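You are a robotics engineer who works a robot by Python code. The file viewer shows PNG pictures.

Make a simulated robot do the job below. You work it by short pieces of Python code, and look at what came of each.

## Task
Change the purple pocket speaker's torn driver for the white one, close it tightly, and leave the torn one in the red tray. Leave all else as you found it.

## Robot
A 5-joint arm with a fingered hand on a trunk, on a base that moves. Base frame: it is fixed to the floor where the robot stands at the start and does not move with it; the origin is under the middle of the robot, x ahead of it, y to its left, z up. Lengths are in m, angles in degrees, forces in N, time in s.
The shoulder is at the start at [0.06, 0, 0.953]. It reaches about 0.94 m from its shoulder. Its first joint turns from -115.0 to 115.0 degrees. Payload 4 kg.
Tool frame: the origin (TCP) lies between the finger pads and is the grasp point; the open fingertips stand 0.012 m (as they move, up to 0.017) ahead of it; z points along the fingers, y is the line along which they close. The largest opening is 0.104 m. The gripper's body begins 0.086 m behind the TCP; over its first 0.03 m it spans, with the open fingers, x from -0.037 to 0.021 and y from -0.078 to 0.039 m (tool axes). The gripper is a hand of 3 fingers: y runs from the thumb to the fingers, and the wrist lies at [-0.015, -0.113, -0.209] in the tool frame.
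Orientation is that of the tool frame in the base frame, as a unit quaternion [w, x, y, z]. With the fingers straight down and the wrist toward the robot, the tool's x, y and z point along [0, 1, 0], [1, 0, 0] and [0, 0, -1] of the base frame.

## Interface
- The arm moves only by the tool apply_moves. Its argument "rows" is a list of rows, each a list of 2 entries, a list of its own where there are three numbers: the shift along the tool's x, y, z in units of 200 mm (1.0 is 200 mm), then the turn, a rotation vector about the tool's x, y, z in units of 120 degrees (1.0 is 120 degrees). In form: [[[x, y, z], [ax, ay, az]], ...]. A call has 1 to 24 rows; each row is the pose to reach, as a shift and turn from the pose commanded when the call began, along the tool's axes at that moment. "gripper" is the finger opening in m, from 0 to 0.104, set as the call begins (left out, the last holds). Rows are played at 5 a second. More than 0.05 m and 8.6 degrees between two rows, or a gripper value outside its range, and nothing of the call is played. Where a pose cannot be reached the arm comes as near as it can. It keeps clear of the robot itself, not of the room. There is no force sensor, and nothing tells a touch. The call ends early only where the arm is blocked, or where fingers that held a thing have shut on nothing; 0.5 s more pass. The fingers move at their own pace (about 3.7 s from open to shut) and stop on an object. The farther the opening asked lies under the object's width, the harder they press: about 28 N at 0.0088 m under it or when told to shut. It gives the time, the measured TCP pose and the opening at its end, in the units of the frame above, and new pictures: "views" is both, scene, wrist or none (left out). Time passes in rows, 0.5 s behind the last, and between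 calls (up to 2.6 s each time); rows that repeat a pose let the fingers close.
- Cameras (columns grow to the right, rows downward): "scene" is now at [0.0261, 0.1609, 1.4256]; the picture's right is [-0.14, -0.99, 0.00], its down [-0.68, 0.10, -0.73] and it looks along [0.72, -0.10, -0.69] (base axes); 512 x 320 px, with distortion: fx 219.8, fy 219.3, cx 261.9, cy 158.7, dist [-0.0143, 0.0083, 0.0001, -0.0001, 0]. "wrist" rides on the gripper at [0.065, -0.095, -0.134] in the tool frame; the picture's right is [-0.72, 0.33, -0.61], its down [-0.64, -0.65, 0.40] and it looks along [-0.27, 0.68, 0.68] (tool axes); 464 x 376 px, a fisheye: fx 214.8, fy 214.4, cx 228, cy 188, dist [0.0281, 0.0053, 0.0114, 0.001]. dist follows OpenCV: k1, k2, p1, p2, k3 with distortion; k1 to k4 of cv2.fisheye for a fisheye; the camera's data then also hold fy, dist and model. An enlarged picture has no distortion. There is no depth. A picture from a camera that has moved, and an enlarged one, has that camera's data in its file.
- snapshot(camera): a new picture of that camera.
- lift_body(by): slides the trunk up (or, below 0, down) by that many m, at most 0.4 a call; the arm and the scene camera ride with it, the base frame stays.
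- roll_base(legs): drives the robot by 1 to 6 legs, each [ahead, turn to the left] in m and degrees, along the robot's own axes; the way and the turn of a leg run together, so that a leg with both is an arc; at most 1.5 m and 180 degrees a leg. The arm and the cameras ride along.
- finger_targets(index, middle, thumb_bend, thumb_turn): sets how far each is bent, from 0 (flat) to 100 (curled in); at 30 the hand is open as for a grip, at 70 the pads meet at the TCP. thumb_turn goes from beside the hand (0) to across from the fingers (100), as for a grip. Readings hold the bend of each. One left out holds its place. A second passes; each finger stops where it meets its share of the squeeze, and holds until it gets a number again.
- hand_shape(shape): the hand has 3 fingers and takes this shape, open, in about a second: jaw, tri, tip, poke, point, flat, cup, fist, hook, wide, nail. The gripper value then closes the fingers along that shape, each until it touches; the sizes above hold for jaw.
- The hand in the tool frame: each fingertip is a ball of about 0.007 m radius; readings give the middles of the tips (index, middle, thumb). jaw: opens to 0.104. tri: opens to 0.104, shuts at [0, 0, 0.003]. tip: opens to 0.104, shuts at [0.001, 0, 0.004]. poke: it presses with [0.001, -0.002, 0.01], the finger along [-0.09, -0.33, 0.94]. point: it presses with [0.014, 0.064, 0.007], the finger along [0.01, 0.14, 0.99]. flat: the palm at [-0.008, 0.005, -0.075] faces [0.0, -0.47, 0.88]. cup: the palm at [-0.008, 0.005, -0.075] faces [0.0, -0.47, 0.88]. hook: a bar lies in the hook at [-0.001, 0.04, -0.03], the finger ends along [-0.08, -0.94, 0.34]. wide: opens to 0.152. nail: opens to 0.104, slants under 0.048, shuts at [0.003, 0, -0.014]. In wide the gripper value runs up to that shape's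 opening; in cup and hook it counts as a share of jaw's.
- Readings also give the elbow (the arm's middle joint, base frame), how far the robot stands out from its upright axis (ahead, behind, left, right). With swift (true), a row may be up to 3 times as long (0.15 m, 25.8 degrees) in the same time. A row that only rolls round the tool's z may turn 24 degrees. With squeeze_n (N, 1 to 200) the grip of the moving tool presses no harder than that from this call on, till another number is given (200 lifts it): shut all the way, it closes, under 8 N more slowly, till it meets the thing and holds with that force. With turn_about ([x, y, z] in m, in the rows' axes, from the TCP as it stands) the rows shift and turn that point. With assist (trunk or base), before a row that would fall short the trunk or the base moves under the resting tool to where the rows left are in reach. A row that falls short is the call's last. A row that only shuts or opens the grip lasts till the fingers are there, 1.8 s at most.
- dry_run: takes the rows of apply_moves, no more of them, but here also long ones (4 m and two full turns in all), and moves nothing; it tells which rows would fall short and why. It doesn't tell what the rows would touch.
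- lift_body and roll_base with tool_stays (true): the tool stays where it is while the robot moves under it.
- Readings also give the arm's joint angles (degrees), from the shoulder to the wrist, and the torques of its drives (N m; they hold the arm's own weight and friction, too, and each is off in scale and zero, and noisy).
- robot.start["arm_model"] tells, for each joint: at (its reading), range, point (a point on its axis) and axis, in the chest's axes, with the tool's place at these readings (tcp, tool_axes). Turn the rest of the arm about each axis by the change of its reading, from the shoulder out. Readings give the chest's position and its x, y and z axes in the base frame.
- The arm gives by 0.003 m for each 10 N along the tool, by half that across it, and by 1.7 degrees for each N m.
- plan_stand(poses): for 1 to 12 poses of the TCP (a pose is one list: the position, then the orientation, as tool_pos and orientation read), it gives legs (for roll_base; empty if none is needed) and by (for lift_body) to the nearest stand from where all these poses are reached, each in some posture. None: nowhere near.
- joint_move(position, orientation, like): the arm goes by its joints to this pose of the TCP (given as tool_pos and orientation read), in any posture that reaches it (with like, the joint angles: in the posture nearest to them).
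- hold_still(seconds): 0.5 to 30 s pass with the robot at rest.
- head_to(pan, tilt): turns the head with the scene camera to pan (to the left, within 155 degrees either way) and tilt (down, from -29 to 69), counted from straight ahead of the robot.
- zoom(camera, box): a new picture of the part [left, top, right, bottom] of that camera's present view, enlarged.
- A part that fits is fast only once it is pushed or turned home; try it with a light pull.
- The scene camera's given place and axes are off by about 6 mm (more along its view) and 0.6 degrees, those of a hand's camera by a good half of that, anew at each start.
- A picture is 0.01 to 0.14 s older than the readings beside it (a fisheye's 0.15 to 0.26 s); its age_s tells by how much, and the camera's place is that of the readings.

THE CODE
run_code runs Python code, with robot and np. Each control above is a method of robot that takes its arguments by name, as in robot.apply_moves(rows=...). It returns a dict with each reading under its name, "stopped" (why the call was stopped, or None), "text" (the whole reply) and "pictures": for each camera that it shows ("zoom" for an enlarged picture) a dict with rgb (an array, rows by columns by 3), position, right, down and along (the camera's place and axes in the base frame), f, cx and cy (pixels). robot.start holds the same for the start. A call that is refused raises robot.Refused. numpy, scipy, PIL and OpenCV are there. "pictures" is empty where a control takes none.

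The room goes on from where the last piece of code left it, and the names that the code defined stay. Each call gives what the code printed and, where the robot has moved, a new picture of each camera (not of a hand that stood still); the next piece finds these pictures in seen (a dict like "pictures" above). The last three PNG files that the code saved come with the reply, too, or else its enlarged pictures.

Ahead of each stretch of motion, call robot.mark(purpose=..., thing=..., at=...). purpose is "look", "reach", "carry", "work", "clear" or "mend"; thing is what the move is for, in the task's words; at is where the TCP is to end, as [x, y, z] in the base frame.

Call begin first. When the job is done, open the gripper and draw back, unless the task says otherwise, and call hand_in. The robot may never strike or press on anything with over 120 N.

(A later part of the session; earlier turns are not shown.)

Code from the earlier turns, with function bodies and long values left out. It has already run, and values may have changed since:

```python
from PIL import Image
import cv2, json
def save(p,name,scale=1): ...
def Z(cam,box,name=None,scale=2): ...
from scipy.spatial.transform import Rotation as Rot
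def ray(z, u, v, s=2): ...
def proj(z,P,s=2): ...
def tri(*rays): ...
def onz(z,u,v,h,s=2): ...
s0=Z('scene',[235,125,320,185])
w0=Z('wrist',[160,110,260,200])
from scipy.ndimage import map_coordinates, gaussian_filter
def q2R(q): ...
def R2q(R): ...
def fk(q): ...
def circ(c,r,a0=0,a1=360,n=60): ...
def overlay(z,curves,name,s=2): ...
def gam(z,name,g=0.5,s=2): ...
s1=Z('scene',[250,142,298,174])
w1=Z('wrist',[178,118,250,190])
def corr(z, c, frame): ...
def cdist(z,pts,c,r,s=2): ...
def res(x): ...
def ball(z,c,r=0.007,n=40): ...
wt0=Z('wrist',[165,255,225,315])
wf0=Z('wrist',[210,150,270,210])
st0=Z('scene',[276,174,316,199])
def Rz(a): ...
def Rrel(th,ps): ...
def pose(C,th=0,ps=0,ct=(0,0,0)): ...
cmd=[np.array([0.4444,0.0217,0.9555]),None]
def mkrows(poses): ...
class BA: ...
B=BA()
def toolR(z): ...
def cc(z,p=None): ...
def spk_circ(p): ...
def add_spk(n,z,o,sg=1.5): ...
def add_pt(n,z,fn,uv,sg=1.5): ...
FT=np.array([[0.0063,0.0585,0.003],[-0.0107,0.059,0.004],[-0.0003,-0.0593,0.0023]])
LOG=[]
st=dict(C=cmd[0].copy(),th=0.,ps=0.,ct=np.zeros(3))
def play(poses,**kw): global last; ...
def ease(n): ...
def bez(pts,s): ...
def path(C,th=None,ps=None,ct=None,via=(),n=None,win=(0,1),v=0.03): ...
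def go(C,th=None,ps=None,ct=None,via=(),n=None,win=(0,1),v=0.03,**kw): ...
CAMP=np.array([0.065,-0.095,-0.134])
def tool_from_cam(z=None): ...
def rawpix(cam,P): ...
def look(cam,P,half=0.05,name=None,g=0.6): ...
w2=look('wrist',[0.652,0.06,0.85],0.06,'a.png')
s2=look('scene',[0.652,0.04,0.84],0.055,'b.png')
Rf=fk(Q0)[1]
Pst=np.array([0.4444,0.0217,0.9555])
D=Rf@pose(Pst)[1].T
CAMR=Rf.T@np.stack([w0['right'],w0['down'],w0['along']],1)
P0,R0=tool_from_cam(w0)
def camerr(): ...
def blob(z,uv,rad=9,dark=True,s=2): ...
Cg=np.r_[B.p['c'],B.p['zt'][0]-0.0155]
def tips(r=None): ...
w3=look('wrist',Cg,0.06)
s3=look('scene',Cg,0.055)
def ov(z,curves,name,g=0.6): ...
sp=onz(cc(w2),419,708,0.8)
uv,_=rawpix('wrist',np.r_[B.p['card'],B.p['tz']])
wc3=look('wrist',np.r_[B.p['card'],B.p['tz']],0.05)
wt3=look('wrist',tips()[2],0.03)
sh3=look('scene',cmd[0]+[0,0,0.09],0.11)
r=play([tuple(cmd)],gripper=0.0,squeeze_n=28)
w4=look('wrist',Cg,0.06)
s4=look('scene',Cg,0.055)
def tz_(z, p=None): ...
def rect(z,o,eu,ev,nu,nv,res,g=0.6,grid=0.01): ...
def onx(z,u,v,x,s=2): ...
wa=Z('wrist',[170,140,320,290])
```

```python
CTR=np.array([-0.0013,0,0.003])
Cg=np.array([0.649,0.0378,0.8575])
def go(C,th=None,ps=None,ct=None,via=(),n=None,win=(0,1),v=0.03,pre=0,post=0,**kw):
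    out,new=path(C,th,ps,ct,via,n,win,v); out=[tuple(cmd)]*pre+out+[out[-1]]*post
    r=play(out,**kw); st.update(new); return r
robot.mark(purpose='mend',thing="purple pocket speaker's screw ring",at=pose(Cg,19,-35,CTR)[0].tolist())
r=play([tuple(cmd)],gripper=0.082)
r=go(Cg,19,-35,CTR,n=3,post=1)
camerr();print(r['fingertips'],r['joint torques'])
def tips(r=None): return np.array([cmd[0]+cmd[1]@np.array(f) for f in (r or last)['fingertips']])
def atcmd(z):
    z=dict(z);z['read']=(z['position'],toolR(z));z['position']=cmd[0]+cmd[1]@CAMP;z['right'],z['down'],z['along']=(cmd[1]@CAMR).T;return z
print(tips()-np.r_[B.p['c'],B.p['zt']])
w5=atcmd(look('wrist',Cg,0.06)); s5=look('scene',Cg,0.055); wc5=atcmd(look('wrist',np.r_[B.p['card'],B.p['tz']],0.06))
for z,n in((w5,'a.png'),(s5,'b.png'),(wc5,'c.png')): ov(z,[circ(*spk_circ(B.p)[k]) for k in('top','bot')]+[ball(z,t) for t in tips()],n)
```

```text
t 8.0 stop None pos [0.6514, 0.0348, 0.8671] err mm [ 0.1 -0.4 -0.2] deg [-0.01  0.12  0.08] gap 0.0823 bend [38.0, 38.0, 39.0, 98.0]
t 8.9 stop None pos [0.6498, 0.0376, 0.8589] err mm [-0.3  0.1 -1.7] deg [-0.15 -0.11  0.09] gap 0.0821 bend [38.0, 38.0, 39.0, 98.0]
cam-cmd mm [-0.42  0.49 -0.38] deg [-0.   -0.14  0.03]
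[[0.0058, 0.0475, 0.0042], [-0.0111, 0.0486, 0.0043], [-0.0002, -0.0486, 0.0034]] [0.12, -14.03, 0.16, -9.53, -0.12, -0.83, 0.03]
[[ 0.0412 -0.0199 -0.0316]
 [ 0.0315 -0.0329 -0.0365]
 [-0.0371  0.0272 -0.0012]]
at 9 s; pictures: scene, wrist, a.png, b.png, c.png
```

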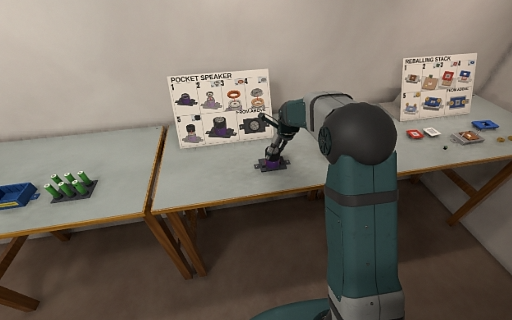

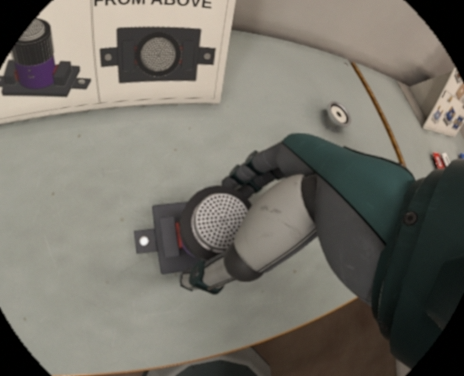

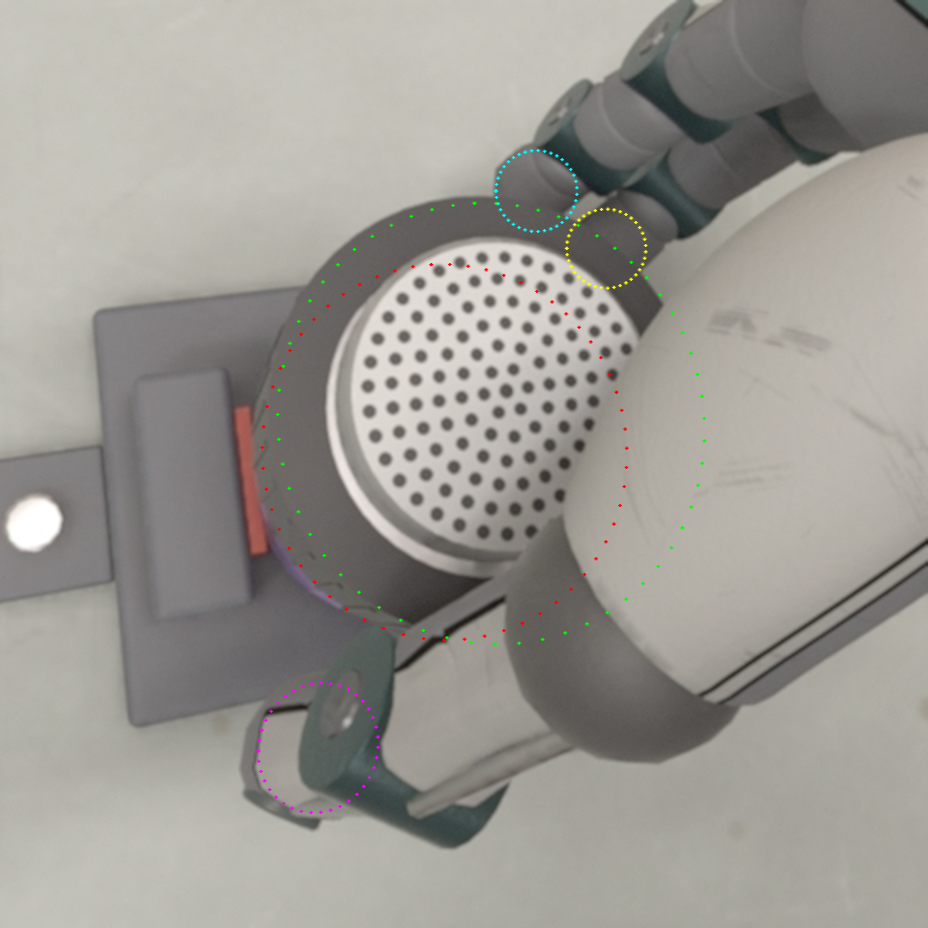

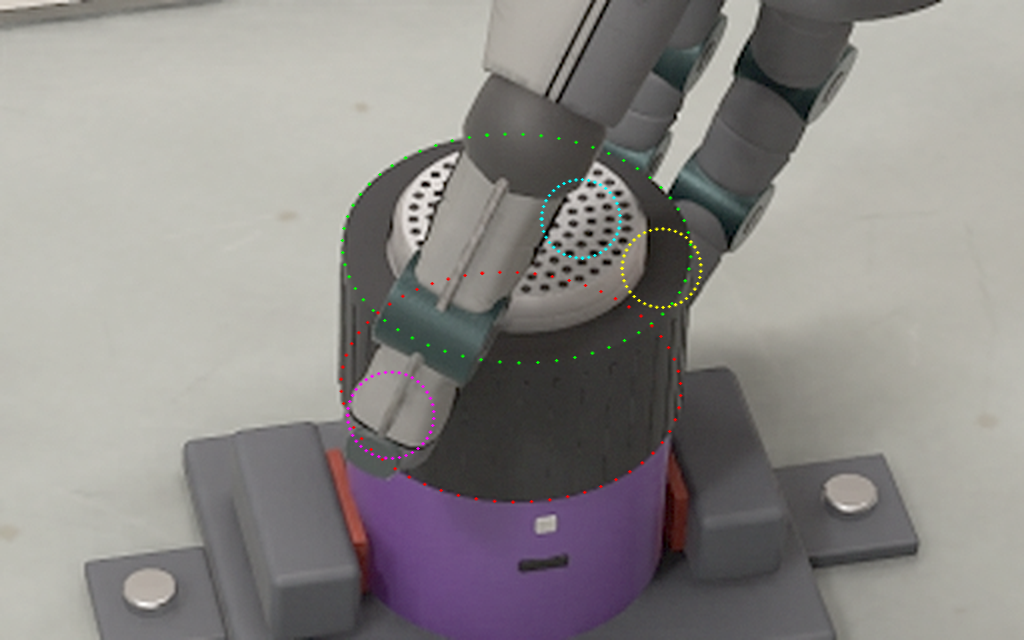

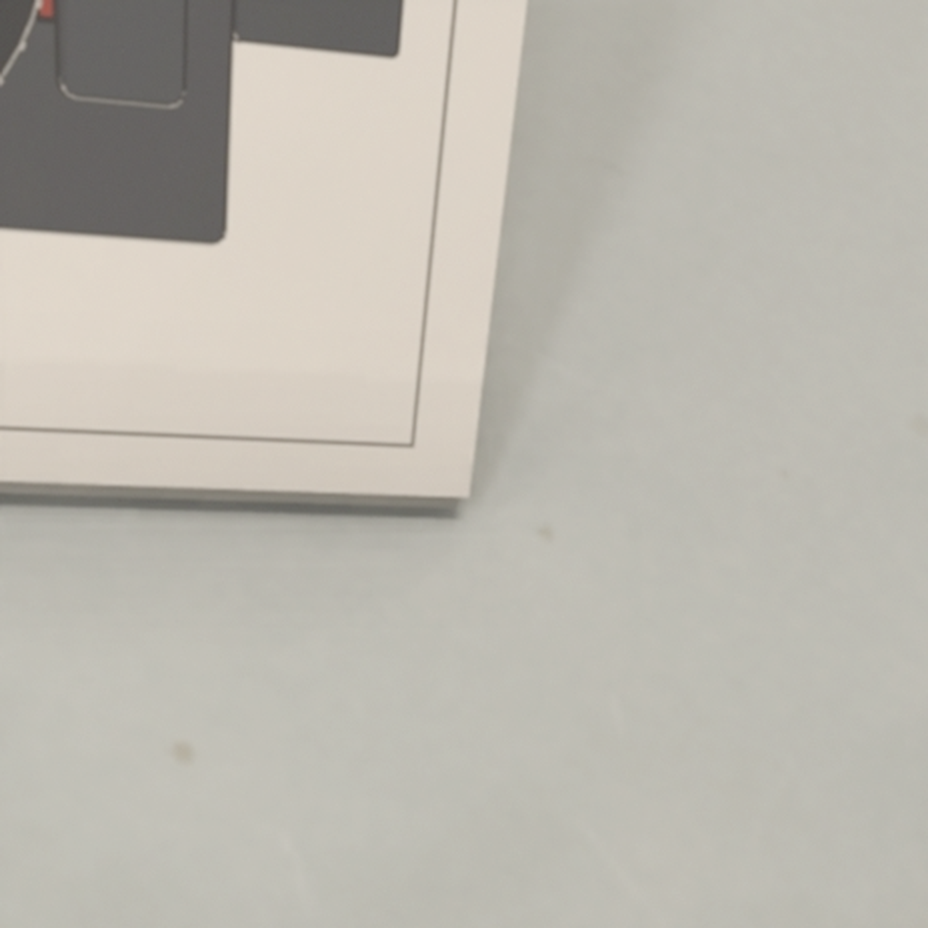

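```python
def avgpose(lst,w):
    w=np.array(w)/np.sum(w); return sum(a*np.array(p) for a,(p,R) in zip(w,lst)),Rot.from_matrix([R for p,R in lst]).mean(w).as_matrix()
def best(i=-1,z=None,c=None):
    l=LOG[i]; zc=tool_from_cam(z) if z is None or 'read' not in z else (z['read'][0]-z['read'][1]@CAMP,z['read'][1])
    return avgpose([c or (l[0],l[1]),(l[2]['tool_pos'],q2R(l[2]['orientation'])),zc],[2,1,1])
VP={}
def addview(n,PR,*zs):
    VP[n]=PR; B.add('v'+n,np.zeros(6),[.0004]*3+[.002]*3)
    for z in zs: z['view']=n
def vpose(n,p=None):
    p=p or B.p; d=p['v'+n]; P,R=VP[n]; return P+d[:3],Rot.from_rotvec(d[3:]).as_matrix()@R
def atpose(z,P,R):
    z=dict(z);z['position']=P+R@CAMP;z['right'],z['down'],z['along']=(R@CAMR).T;return z
def cc(z,p=None):
    p=p or B.p
    if z['position'][0]<0.2: return corr(z,p['cs'],np.eye(3))
    if 'view' in z: z=atpose(z,*vpose(z['view'],p))
    return corr(z,p['cw'],toolR(z))
c2=(Pst+D@(LOG[0][0]-Pst)+[-0.0001,0,0.0008],D@LOG[0][1])
addview('1',avgpose([(Pst+[0,0,.0008],Rf),(robot.start['tool_pos'],q2R(robot.start['orientation'])),(P0,R0)],[2,1,1]),w0,w1)
addview('2',best(0,w2,c2),w2); addview('3',best(1,w3),w3,wc3); addview('5',best(-1,w5),w5,wc5)
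B.f=[f for f in B.f if f[0] not in('c','cw','fi','fm','ft','fts')]; del B.p['card']
B.add('cardc',[.8245,0,.803])
def lm(name,obs,sg=1.5,tab=False,x0=None):
    if name not in B.p:
        z,uv=obs[0]; B.add(name,onz(cc(z),*uv,0.8)[:2] if tab else (x0 if x0 is not None else tri(*[ray(cc(z),*uv) for z,uv in obs])[0]))
    fn=(lambda p:np.r_[p[name],p['tz']]) if tab else (lambda p:p[name])
    for i,(z,uv) in enumerate(obs): add_pt(name+str(z.get('view','s')),z,fn,np.array(uv,float),sg)
lm('cardc',[(s0,(471,131)),(w0,(763,284)),(wc3,(463,533)),(wc5,(469,497))])
lm('bolt',[(w3,(40,506.5)),(w5,(34,522))],1)
lm('sp1',[(w2,(67,358)),(s1,(40,422)),(s0,(226,404))][:2],2,True)
lm('sp2',[(w2,(419,708)),(w3,(221,707)),(w0,(201,545)),(s1,(335,614))],2.5,True)
lm('sp3',[(wc3,(115,836)),(wc5,(182,752)),(s2,(284,148)),(w0,(151,218))][:3],2,True)
lm('sp4',[(wc3,(553,576)),(wc5,(545,533)),(s2,(360,37))],2,True)
add_pt('g3',w3,lambda p:np.r_[p['gc'],p['zt']+p['hg']],blob(w3,(503,418),9),1)
add_spk('w5',w5,dict(top=[(470,196),(360,231),(300,295),(660,300)]))
for n,z,f,uv,sg in(('fi',wf0,FT[0],(356,420),12),('fm',wf0,FT[1],(532,592),12),('ft',wt0,FT[2],(365,545),20),('ft5',w5,[-0.0002,-0.0488,0.003],(306,748),8),('fi5',w5,[0.006,0.0477,0.0037],(534,188),5)):
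    B.f.append((n,lambda p,z=z,f=f,uv=uv,sg=sg:(proj(tz_(z,p),f)[0]-uv)/sg))
def tipw(n,f): 
    def fn(p): P,R=vpose(n,p); return P+R@np.array(f)
    return fn
add_pt('fts',st0,tipw('1',FT[2]),(528,440),8);add_pt('fts3',s3,tipw('3',[-.0003,-.0464,.003]),(411,376),6);add_pt('fts5',s5,tipw('5',[-.0002,-.0488,.003]),(392,421),6)
B.solve()
```

```text
cost 602.1 180 {'s1': 1.0, 'w1': 0.9, 'b': 0.0, 'bw': 0.3, 't': 0.9, 'tw': 0.5, 'g2': 0.9, 'gs2': 0.6, 'gs1': 0.9, 'w2': 0.9, 's2': 1.2, 'b2': 0.6, 'bs2': 0.3, 'cardcs': 2.8, 'cardc1': 1.5, 'cardc3': 0.7, 'cardc5': 0.4, 'bolt3': 0.5, 'bolt5': 0.2, 'sp12': 0.9, 'sp1s': 1.7, 'sp22': 0.2, 'sp23': 0.5, 'sp21': 0.4, 'sp2s': 0.4, 'sp33': 0.5, 'sp35': 0.7, 'sp3s': 43.1, 'sp43': 0.6, 'sp45': 0.9, 'sp4s': 95.0, 'g3': 0.8, 'w5': 0.8, 'fi': 0.8, 'fm': 0.9, 'ft': 0.6, 'ft5': 0.1, 'fi5': 0.3, 'fts': 1.5, 'fts3': 1.3, 'fts5': 0.3}
cs [-0.0001  0.0094 -0.0027 -0.0034 -0.0059 -0.0024] +- [0.0022 0.0029 0.0024 0.003  0.0026 0.0036]
cw [-0.0044  0.0013  0.0005  0.0052 -0.0091  0.0023] +- [0.0007 0.0008 0.0009 0.0024 0.0028 0.0026]
c [0.6493 0.038 ] +- [0.0005 0.0005]
zt [0.8755] +- [0.0008]
r [0.0292] +- [0.0001]
h [0.0317] +- [0.0002]
hg [0.0051] +- [0.0001]
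rg [0.0202] +- [0.0001]
rgb [0.0217] +- [0.0001]
hp [0.0679] +- [0.0006]
rp [0.0274] +- [0.0004]
bolt [0.6455 0.1017 0.8072] +- [0.0006 0.0005 0.0009]
tz [0.7995] +- [0.001]
tab [0.635  0.1105] +- [0.0008 0.0006]
gc [0.6494 0.0381] +- [0.0005 0.0005]
v1 [ 0.0001 -0.0003  0.0001 -0.0011 -0.0026 -0.0015] +- [0.0004 0.0004 0.0004 0.0019 0.0021 0.0019]
v2 [ 0.0002  0.001  -0.0002 -0.0018 -0.0009 -0.0009] +- [0.0003 0.0003 0.0004 0.0019 0.0018 0.0019]
v3 [-0.     -0.0003  0.0005  0.0016 -0.0012  0.0012] +- [0.0003 0.0003 0.0004 0.0019 0.0019 0.0015]
v5 [-0.0002 -0.0001 -0.0003  0.0016  0.0179  0.0005] +- [0.0003 0.0003 0.0004 0.0019 0.0029 0.0015]
cardc [0.8173 0.0032 0.8066] +- [0.0018 0.0009 0.0019]
sp1 [0.6698 0.1251] +- [0.0007 0.0007]
sp2 [0.6086 0.0729] +- [0.0006 0.0006]
sp3 [0.7789 0.0452] +- [0.0009 0.0006]
sp4 [ 0.8178 -0.0096] +- [0.0011 0.0008]
at 9 s; pictures: none, as the robot has not moved
```

```python
def rest(t=0.5):
    global last
    r=robot.hold_still(seconds=t); last=r
    LOG.append((cmd[0].copy(),cmd[1].copy(),{k:v for k,v in r.items() if k!='pictures'}))
    e=np.array(r['tool_pos'])-cmd[0]; er=np.degrees(Rot.from_matrix(q2R(r['orientation'])@cmd[1].T).as_rotvec())
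    print('t',r['time_s'],'pos',r['tool_pos'],'err mm',(e*1000).round(1),'deg',er.round(2),'gap',r['finger_gap'],'bend',r['bend']); return r
rest();camerr()
w6=look('wrist',Cg,0.06); wc6=look('wrist',B.p['cardc'],0.06); sc6=look('scene',[0.79,0.02,0.8],0.06,'c.png')
addview('6',best(-1,w6),w6,wc6)
for z,n in((w6,'a.png'),(wc6,'b.png')): ov(z,[circ(*spk_circ(B.p)[k]) for k in('top','bot')]+[ball(z,t) for t in tips()]+[circ(B.p['cardc'],.002),circ(B.p['bolt'],.002)],n)
```

```text
t 9.4 pos [0.6499, 0.0375, 0.8586] err mm [-0.2 -0.  -2. ] deg [-0.15 -0.11  0.09] gap 0.0821 bend [38.0, 38.0, 39.0, 98.0]
cam-cmd mm [-0.3   0.41 -0.62] deg [ 0.01 -0.09  0.01]
at 9 s; pictures: scene, wrist, c.png, a.png, b.png
```

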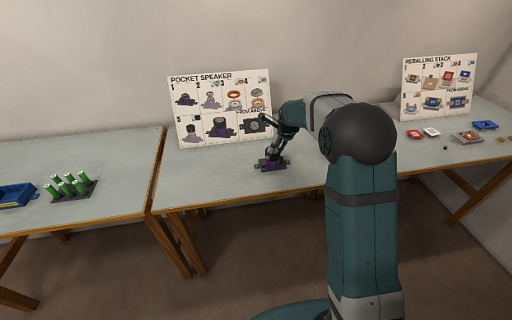

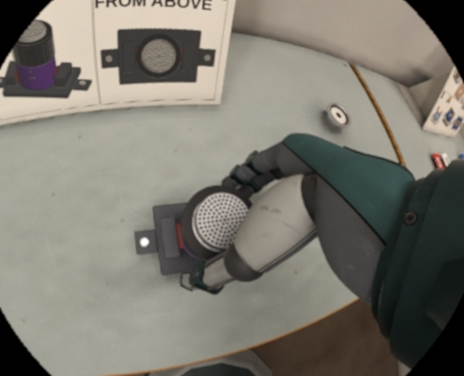

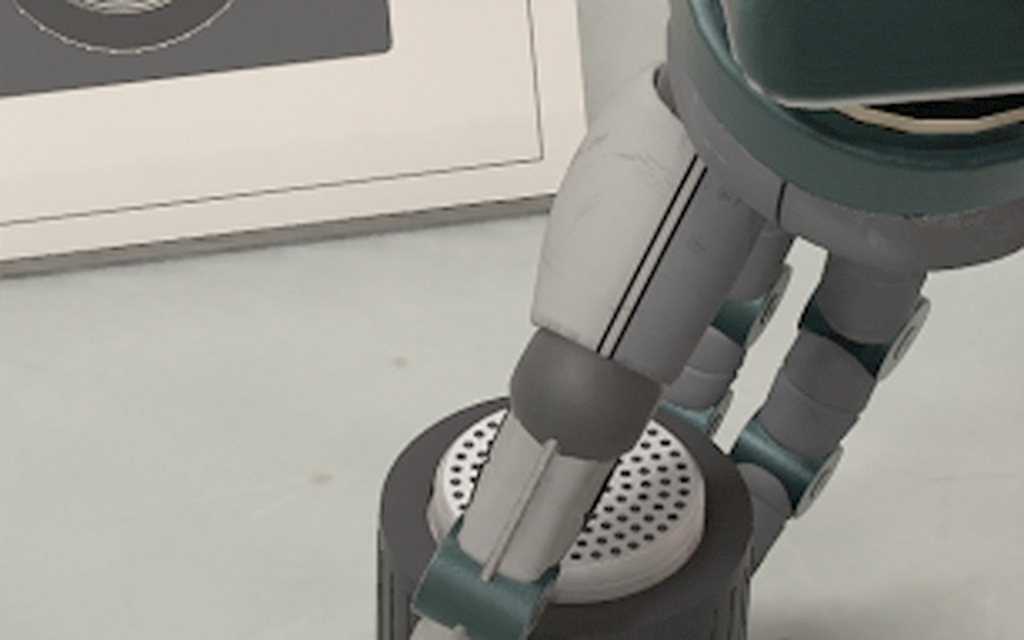

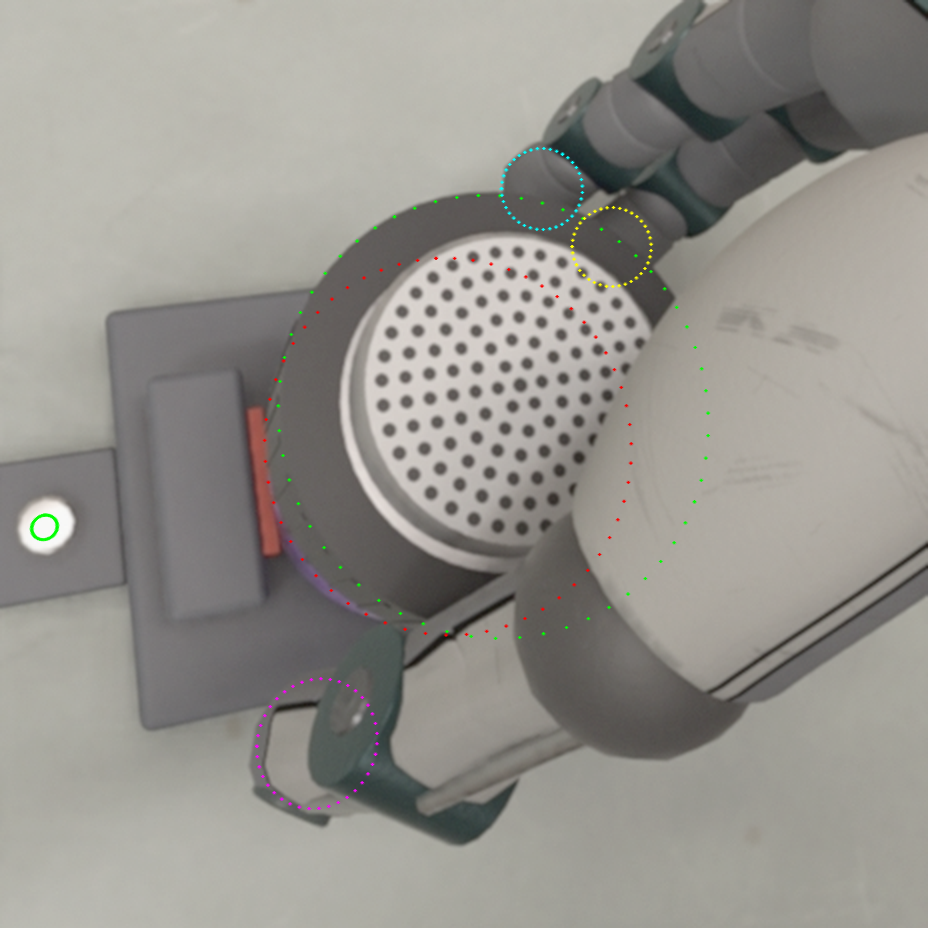

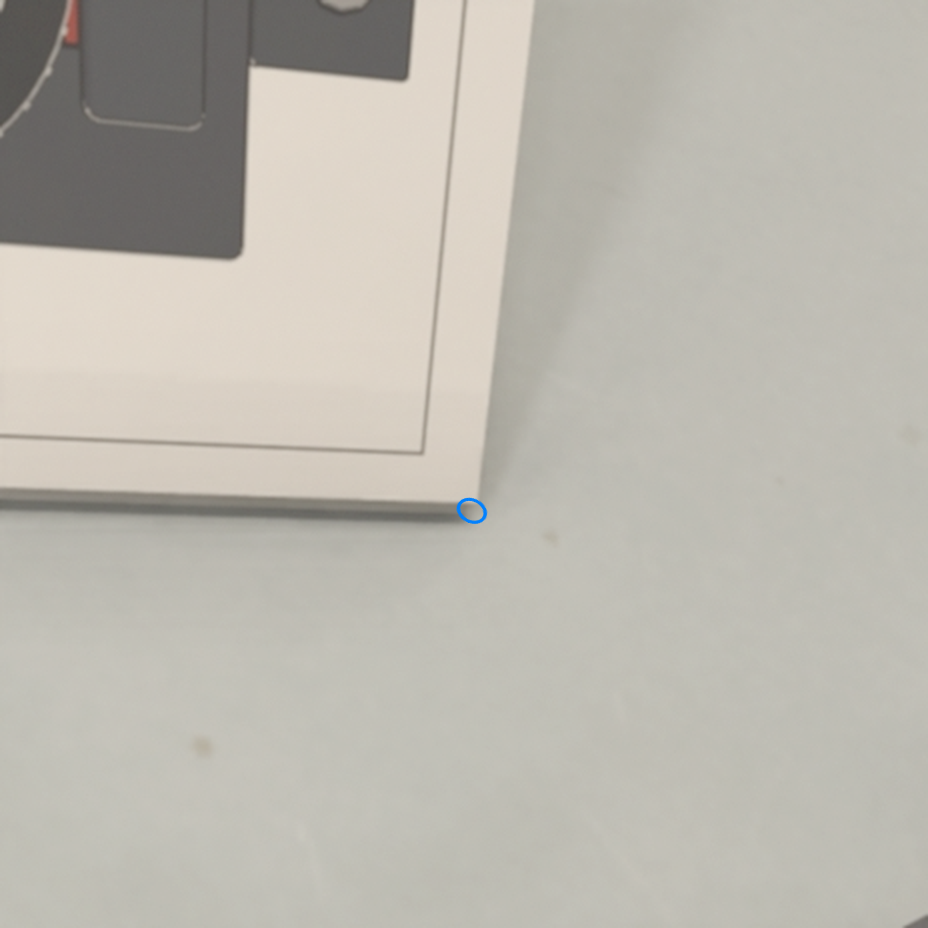

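```python
def drop(*names): B.f=[f for f in B.f if f[0] not in names]
drop('cardc3','cardc5','bolt3','bolt5','sp23','sp33','sp35','sp3s','sp43','sp45','sp4s','g3','w5','fts3','fts5')
for k in('v3','v5'): del B.p[k],B.pri[k]
del B.p['sp4']
B.pri['v2']=(np.zeros(6),np.array([.0007]*3+[.005]*3))
lm('cardc',[(wc6,(478,503))]);lm('bolt',[(w6,(47,525))],1);lm('sp3',[(wc6,(203,746)),(s2,(360,37)),(sc6,(400,362))],2,True)
add_spk('w6',w6,dict(top=[(485,191),(400,212),(312,290),(673,296)]))
add_pt('fts6',s5,tipw('6',[-.0002,-.0488,.003]),(392,421),6)
B.solve(['cs','cw','c','zt','r','h','tz','v1','v2','v6'])
robot.mark(purpose='reach',thing="purple pocket speaker's screw ring",at=cmd[0].tolist())
r=play([tuple(cmd)],gripper=0.0,squeeze_n=28)
camerr();print(r['fingertips'],r['joint torques']);print(tips()-np.r_[B.p['c'],B.p['zt']])
SB=[252,139,296,166.5]
def spk(name='b.png',g=0.45):
    z=Z('scene',SB);gam(z,name,g);return z
S=[spk()];look('wrist',Cg,0.055,'a.png');
```

```text
cost 34.7 158 {'s1': 0.8, 'w1': 0.8, 'b': 0.2, 'bw': 0.2, 't': 0.8, 'tw': 0.5, 'g2': 0.4, 'gs2': 0.7, 'gs1': 0.7, 'w2': 0.8, 's2': 1.1, 'b2': 0.2, 'bs2': 0.4, 'cardcs': 0.7, 'cardc1': 0.1, 'sp12': 0.5, 'sp1s': 0.7, 'sp22': 0.1, 'sp21': 0.4, 'sp2s': 0.2, 'fi': 0.3, 'fm': 0.5, 'ft': 0.3, 'ft5': 0.7, 'fi5': 0.3, 'fts': 0.3, 'cardc6': 0.2, 'bolt6': 0.4, 'sp36': 0.1, 'sp3s': 0.3, 'w6': 0.5, 'fts6': 0.1}
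cs [ 0.0025  0.0023 -0.0014  0.0024 -0.002   0.0037] +- [0.002  0.002  0.0022 0.0027 0.0021 0.0027]
cw [-0.0039  0.0009  0.0016  0.0019 -0.0089  0.004 ] +- [0.0007 0.0008 0.0009 0.0022 0.0029 0.0026]
c [0.6498 0.038 ] +- [0.0006 0.0005]
zt [0.8745] +- [0.0009]
r [0.0293] +- [0.0001]
h [0.0316] +- [0.0002]
tz [0.7987] +- [0.0011]
v1 [-0.     -0.0002  0.0001 -0.0018 -0.0002 -0.0013] +- [0.0004 0.0004 0.0004 0.002  0.0017 0.0018]
v2 [ 0.0005  0.0008 -0.0001 -0.0031  0.0005 -0.0002] +- [0.0005 0.0004 0.0005 0.0032 0.0039 0.004 ]
v6 [-0.0001 -0.     -0.      0.0011  0.0002  0.0002] +- [0.0004 0.0003 0.0004 0.0019 0.0019 0.0017]
t 11.5 stop None pos [0.6494, 0.0379, 0.8596] err mm [-0.7  0.4 -1. ] deg [-0.18 -0.54  0.15] gap 0.0517 bend [49.0, 49.0, 52.0, 100.0]
cam-cmd mm [-0.91  0.18 -1.26] deg [-0.09 -0.35  0.13]
[[0.0058, 0.0334, 0.004], [-0.0108, 0.0348, 0.0045], [0.0002, -0.0345, 0.003]] [3.48, -14.5, 0.48, -9.93, -0.11, -0.95, -0.05]
[[ 0.0295 -0.0126 -0.0269]
 [ 0.0202 -0.0254 -0.0322]
 [-0.0267  0.0195 -0.0053]]
at 11 s; pictures: scene, wrist, b.png, a.png
```

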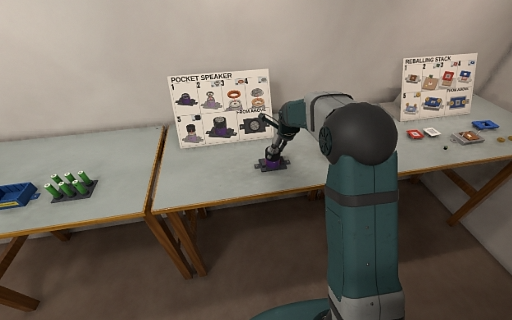

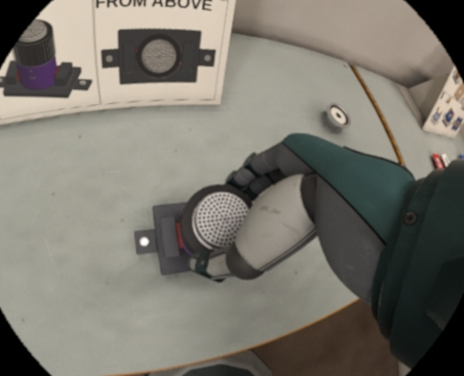

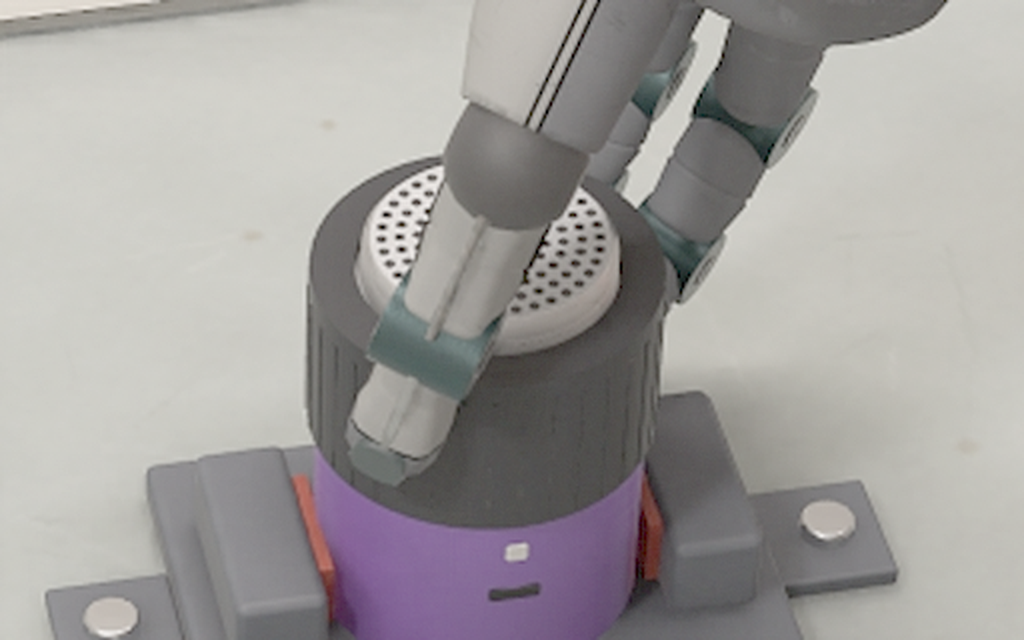

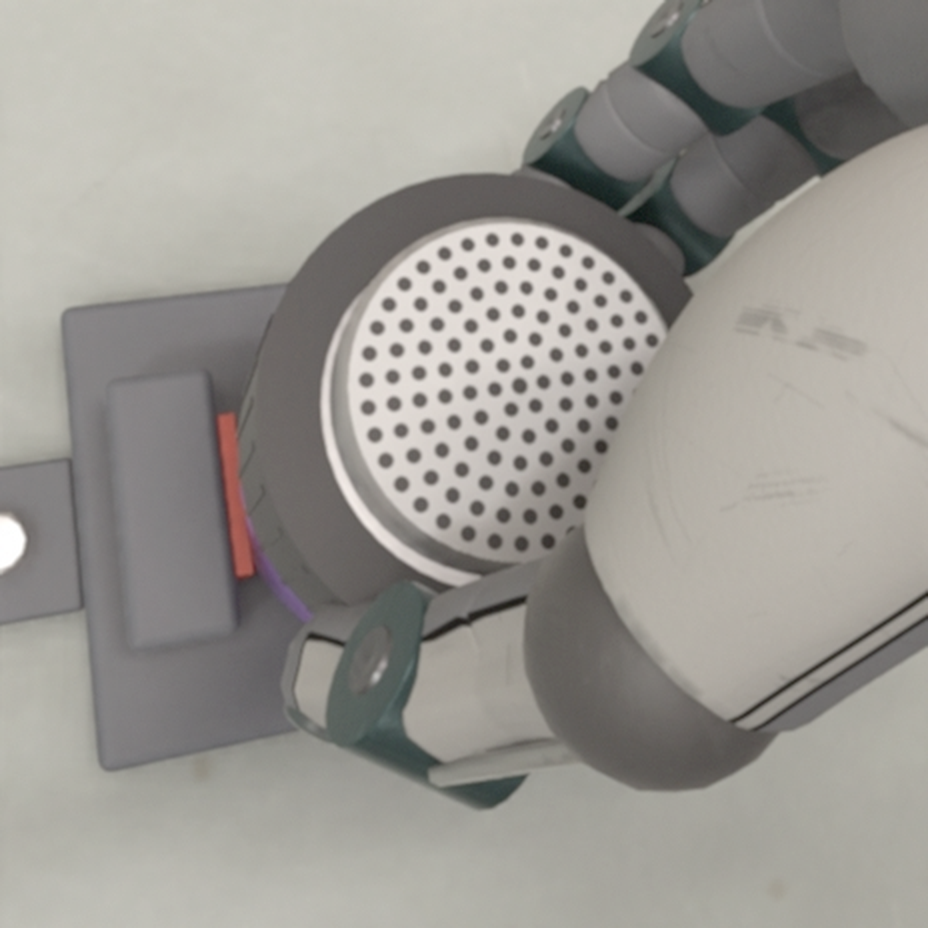

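```python
w7=look('wrist',Cg,0.055);PR=avgpose([tool_from_cam(),(last['tool_pos'],q2R(last['orientation']))],[1,1]);w7=atpose(w7,*PR)
O=np.r_[B.p['c'],B.p['zt']]
t=tri(ray(cc(w7),352,672),ray(cc(S[0]),398,432));print(t[0]-O,t[1])
tp=[PR[0]+PR[1]@np.array(f) for f in last['fingertips']];print(np.array(tp)-O)
print('index pin',onx(w7,553,124,0.014),onx(w7,668,18,0.014),'free',onx(w6,569,109,0.014),onx(w6,665,38,0.014))
for z,n in((w7,'a.png'),(S[0],'b.png')): ov(z,[circ(*spk_circ(B.p)[k]) for k in('top','bot')]+[ball(z,t) for t in tp],n)
```

```text
[-0.0283  0.0196 -0.0088] [0.0003, 0.0003]
[[ 0.0288 -0.0123 -0.0277]
 [ 0.0196 -0.0251 -0.0331]
 [-0.0276  0.0197 -0.0067]]
index pin [ 0.014   0.0417 -0.01  ] [ 0.014   0.0509 -0.0308] free [ 0.014   0.0507 -0.0102] [ 0.014   0.0518 -0.0327]
at 11 s; pictures: a.png, b.png
```

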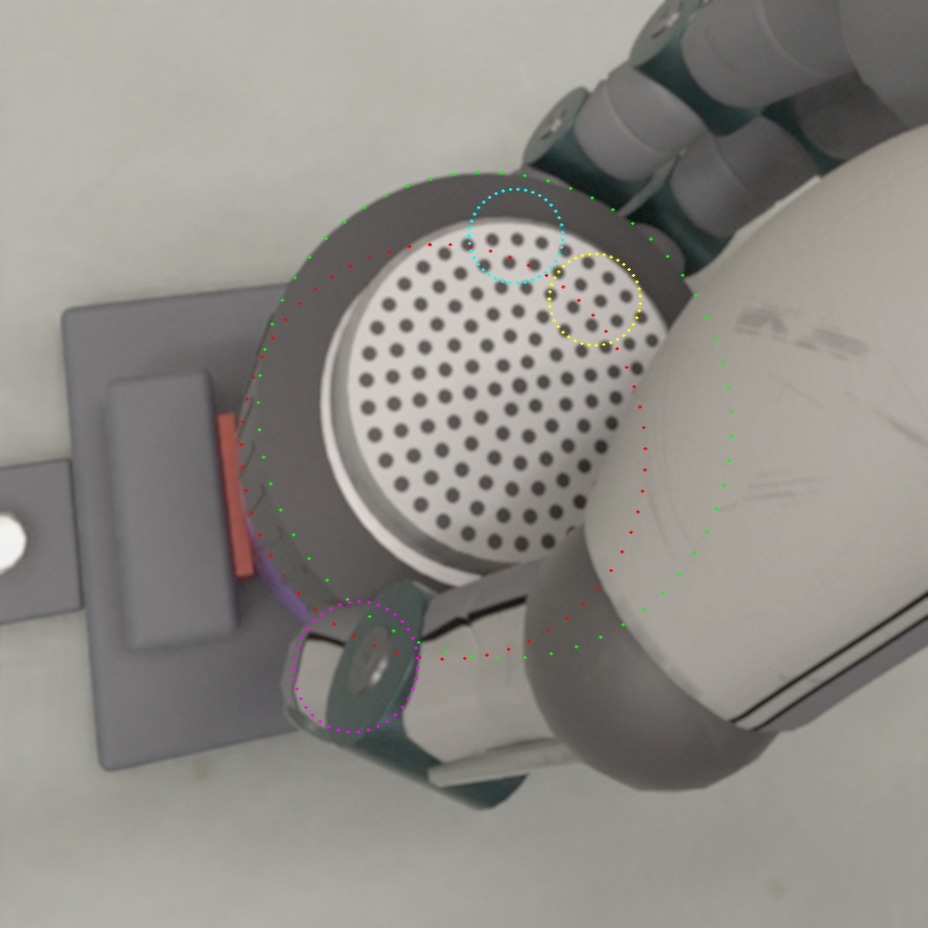

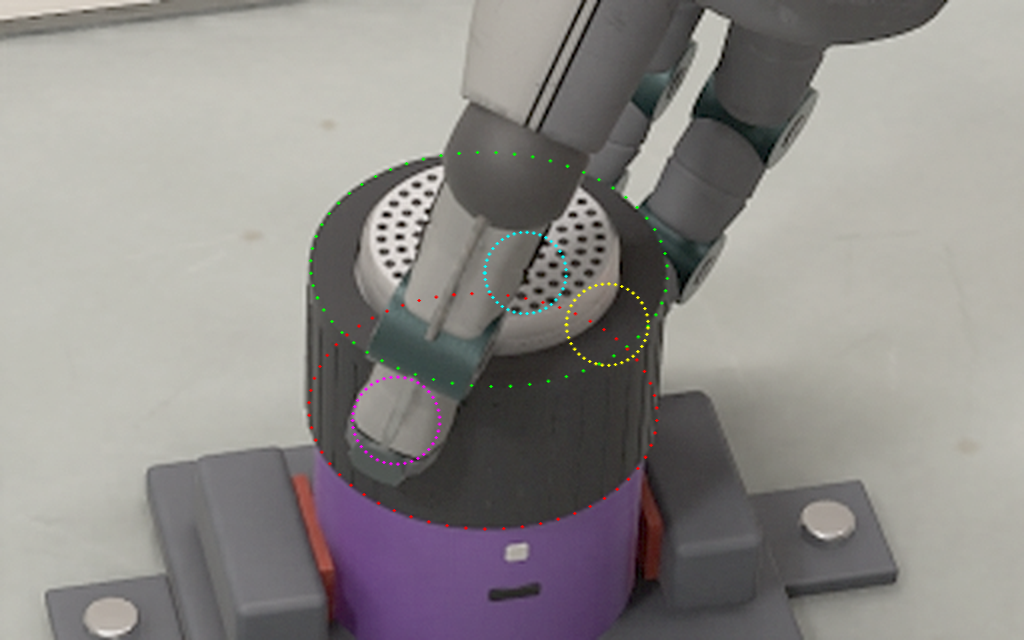

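```python
Cg=np.array([0.6490,0.038,0.8577])
robot.mark(purpose='work',thing="unscrew the speaker's ring",at=pose(Cg,19,0,CTR)[0].tolist())
r=go(Cg,ps=0,n=8)
camerr();print(r['fingertips'],r['joint torques']);print(tips()-O)
S.append(spk());look('wrist',Cg,0.055,'a.png');
```

```text
t 13.6 stop None pos [0.6496, 0.0401, 0.8606] err mm [-0.3  0.8  0.1] deg [ 0.01 -1.18  0.03] gap 0.0491 bend [49.0, 49.0, 54.0, 100.0]
cam-cmd mm [-0.02 -0.93 -0.63] deg [ 0.01 -1.08  0.03]
[[0.0058, 0.0334, 0.004], [-0.01, 0.0338, 0.0033], [-0.0023, -0.0351, 0.0032]] [-1.29, -13.76, 0.35, -9.05, -0.14, -0.05, 0.01]
[[ 0.0301  0.0083 -0.0286]
 [ 0.0314 -0.0074 -0.028 ]
 [-0.034  -0.0024 -0.0055]]
at 14 s; pictures: scene, wrist, b.png, a.png
```

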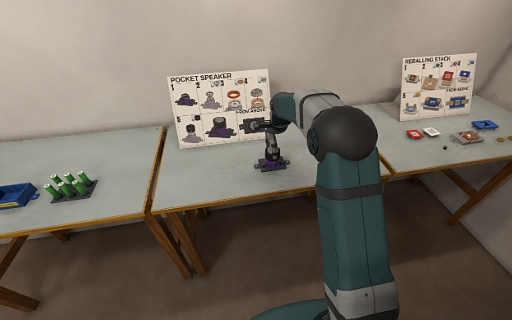

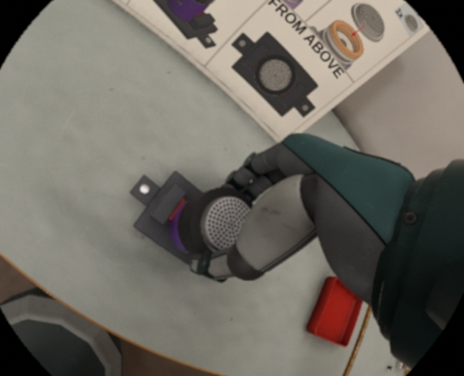

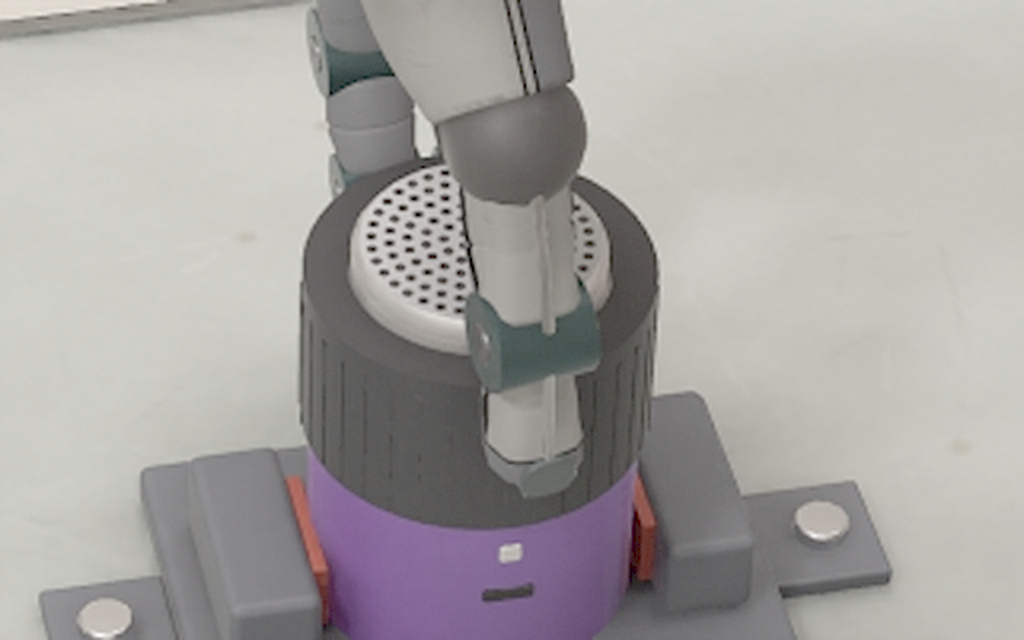

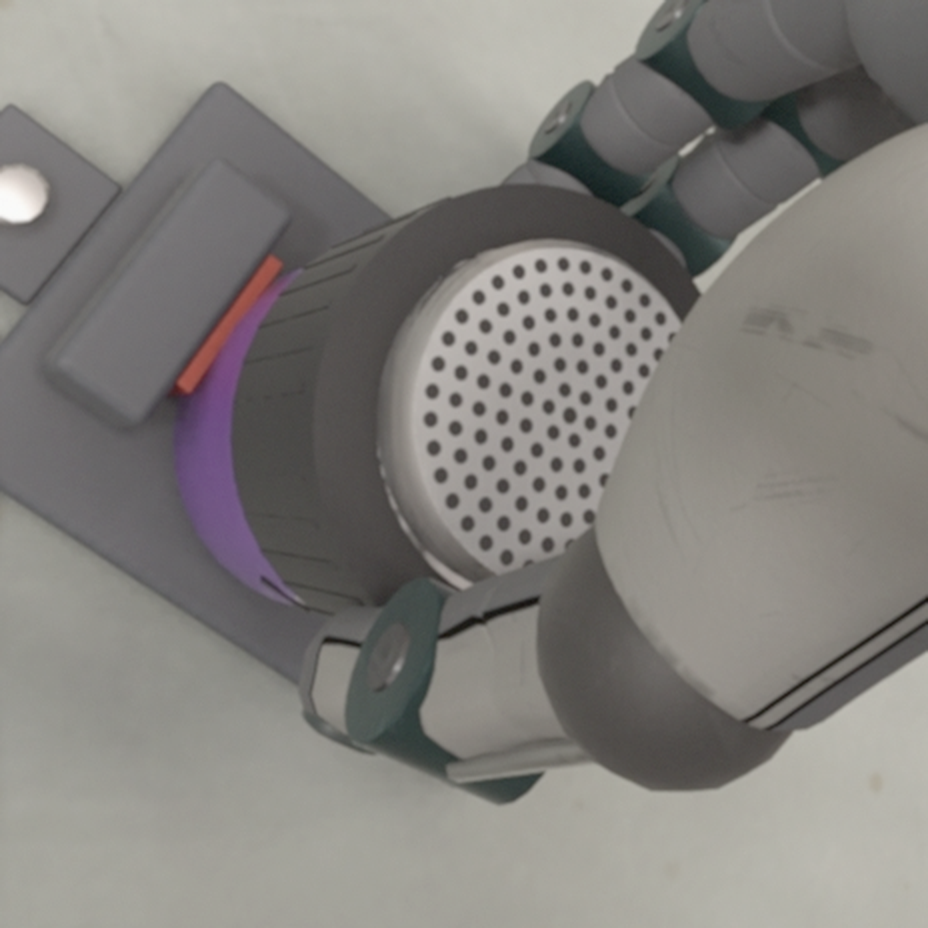

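```python
def ringh(z,pr=True):
    # lower rim of the ring against the purple body, relative to the bolts
    b1=blob(z,(108,618),34,False);b2=blob(z,(824,521),34,False);sh=((b1+b2)/2)/2
    im=z['rgb'].astype(float);g=im[...,2]+im[...,0]*.5
    out=[]
    for du in(-50,-30,-8,45,65):
        vs=np.arange(-75,-8,0.25);pr_=np.mean([map_coordinates(g,[sh[1]+vs,np.full_like(vs,sh[0]+du+k)],order=1) for k in(-1,0,1)],0)
        d=np.gradient(gaussian_filter(pr_,3));i=np.argmax(d);a=slice(max(0,i-8),i+9);out.append((vs[a]@d[a])/d[a].sum())
    out=np.array(out);k=(proj(cc(z),O-[.029,0,.032],1)-proj(cc(z),O-[.029,0,.031],1))[0,1]
    return -out/k,sh
H0=ringh(S[0]);print(H0,ringh(S[1])[0]-H0[0],S[0]['along'],S[1]['along'],S[1]['position'],last['robot x, y, heading'],last['chest axes'])
wtr=Z('wrist',[295,265,385,355]);gam(wtr,'c.png');wtr=atpose(wtr,*tool_from_cam())
```

```text
(array([18.2128, 13.9348, 11.6168, 13.553 , 17.4769]), array([233.5261, 288.8715])) [1.2413 1.2503 1.287  1.2795 1.2701] [ 0.7214 -0.1011 -0.6851] [ 0.7215 -0.1014 -0.6849] [0.0258 0.1606 1.4256] [-0.0006, 0.0023, 0.1] [[1.0, -0.0005, 0.0003], [0.0005, 1.0, 0.0001], [-0.0003, -0.0001, 1.0]]
at 14 s; pictures: c.png
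```

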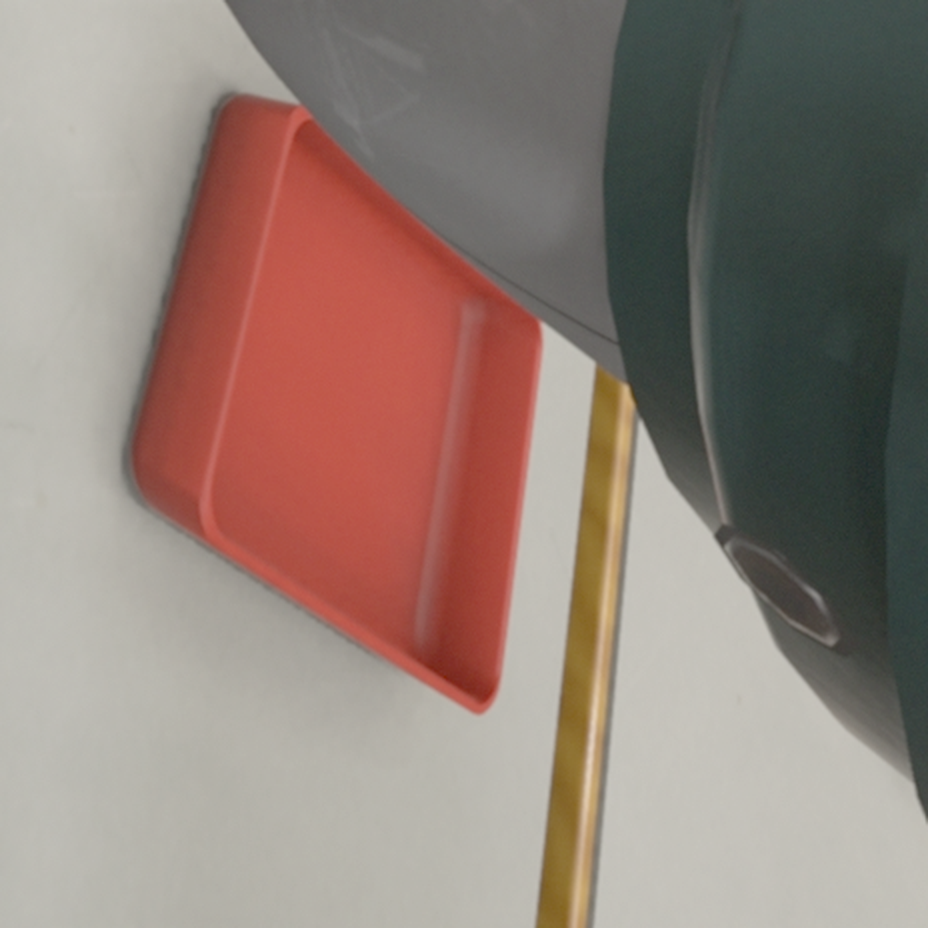

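```python
def ringh(z):
    led=blob(z,(514,552),17,False);sh=(led+.5)/2-.5
    im=z['rgb'].astype(float);g=im[...,2]+im[...,0]*.5
    out=[]
    for du in(-70,-45,-20,20,45):
        vs=np.arange(-60,-3,0.25);pr_=np.mean([map_coordinates(g,[sh[1]+vs,np.full_like(vs,sh[0]+du+k)],order=1) for k in(-1,0,1)],0)
        d=np.gradient(gaussian_filter(pr_,3));i=np.argmax(d);a=slice(max(0,i-8),i+9);out.append((vs[a]@d[a])/d[a].sum())
    out=np.array(out);k=(proj(cc(z),O-[.029,0,.032],1)-proj(cc(z),O-[.029,0,.031],1))[0,1]
    return -out/k,led
H0=ringh(S[0]);print(H0,ringh(S[1])[0]-H0[0],ringh(S[1])[1])
c=cc(wtr);print(onz(c,228,92,0.799),onz(c,130,485,0.799));
for h in(0.815,0.82,0.825): print(h,[onz(c,*uv,h)[:2] for uv in((296,105),(198,530),(492,720),(543,320))])
```

```text
(array([10.9452,  6.6823,  5.0099,  7.2226, 12.5531]), array([516.0884, 551.2594])) [0.0157 0.0085 0.007  0.1083 0.1031] [509.507  551.8416]
[ 0.7229 -0.198   0.799 ] [ 0.6276 -0.2066  0.799 ]
0.815 [array([ 0.7253, -0.2019]), array([ 0.627 , -0.2096]), array([ 0.636 , -0.3391]), array([ 0.7338, -0.3316])]
0.82 [array([ 0.7222, -0.1944]), array([ 0.6263, -0.2019]), array([ 0.635 , -0.3281]), array([ 0.7304, -0.3209])]
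0.825 [array([ 0.719 , -0.1869]), array([ 0.6256, -0.1942]), array([ 0.6341, -0.3172]), array([ 0.727 , -0.3101])]
at 14 s; pictures: none, as the robot has not moved
```

```python
LED=None
def unwrap(z,dz=0,a0=95,a1=255,r=0.0294,shift=(0,0),c=None):
    c=O if c is None else c
    A,H=np.meshgrid(np.radians(np.arange(a0,a1,1/6)),np.arange(0.002,-0.040,-0.0002))
    P=np.stack([c[0]+r*np.cos(A),c[1]+r*np.sin(A),c[2]+H+dz],-1)
    uv=(proj(cc(z),P.reshape(-1,3),1)+shift).reshape(*A.shape,2).astype(np.float32)
    im=cv2.remap(z['rgb'].astype(np.float32),uv[...,0],uv[...,1],cv2.INTER_CUBIC)
    return np.clip(im*4,0,255).astype(np.uint8)
hi=Z('scene',[262,148,284,162])
Image.fromarray(np.vstack([unwrap(z) for z in(s2,S[0],S[1],hi)])).save('a.png')
w8=atpose(look('wrist',Cg,0.04),*tool_from_cam())
Image.fromarray(np.vstack([unwrap(z,a0=60,a1=230) for z in(w1,w7,w8)])).save('b.png');gam(hi,'c.png',.35)
```

```text
at 14 s; pictures: a.png, b.png, c.png
```

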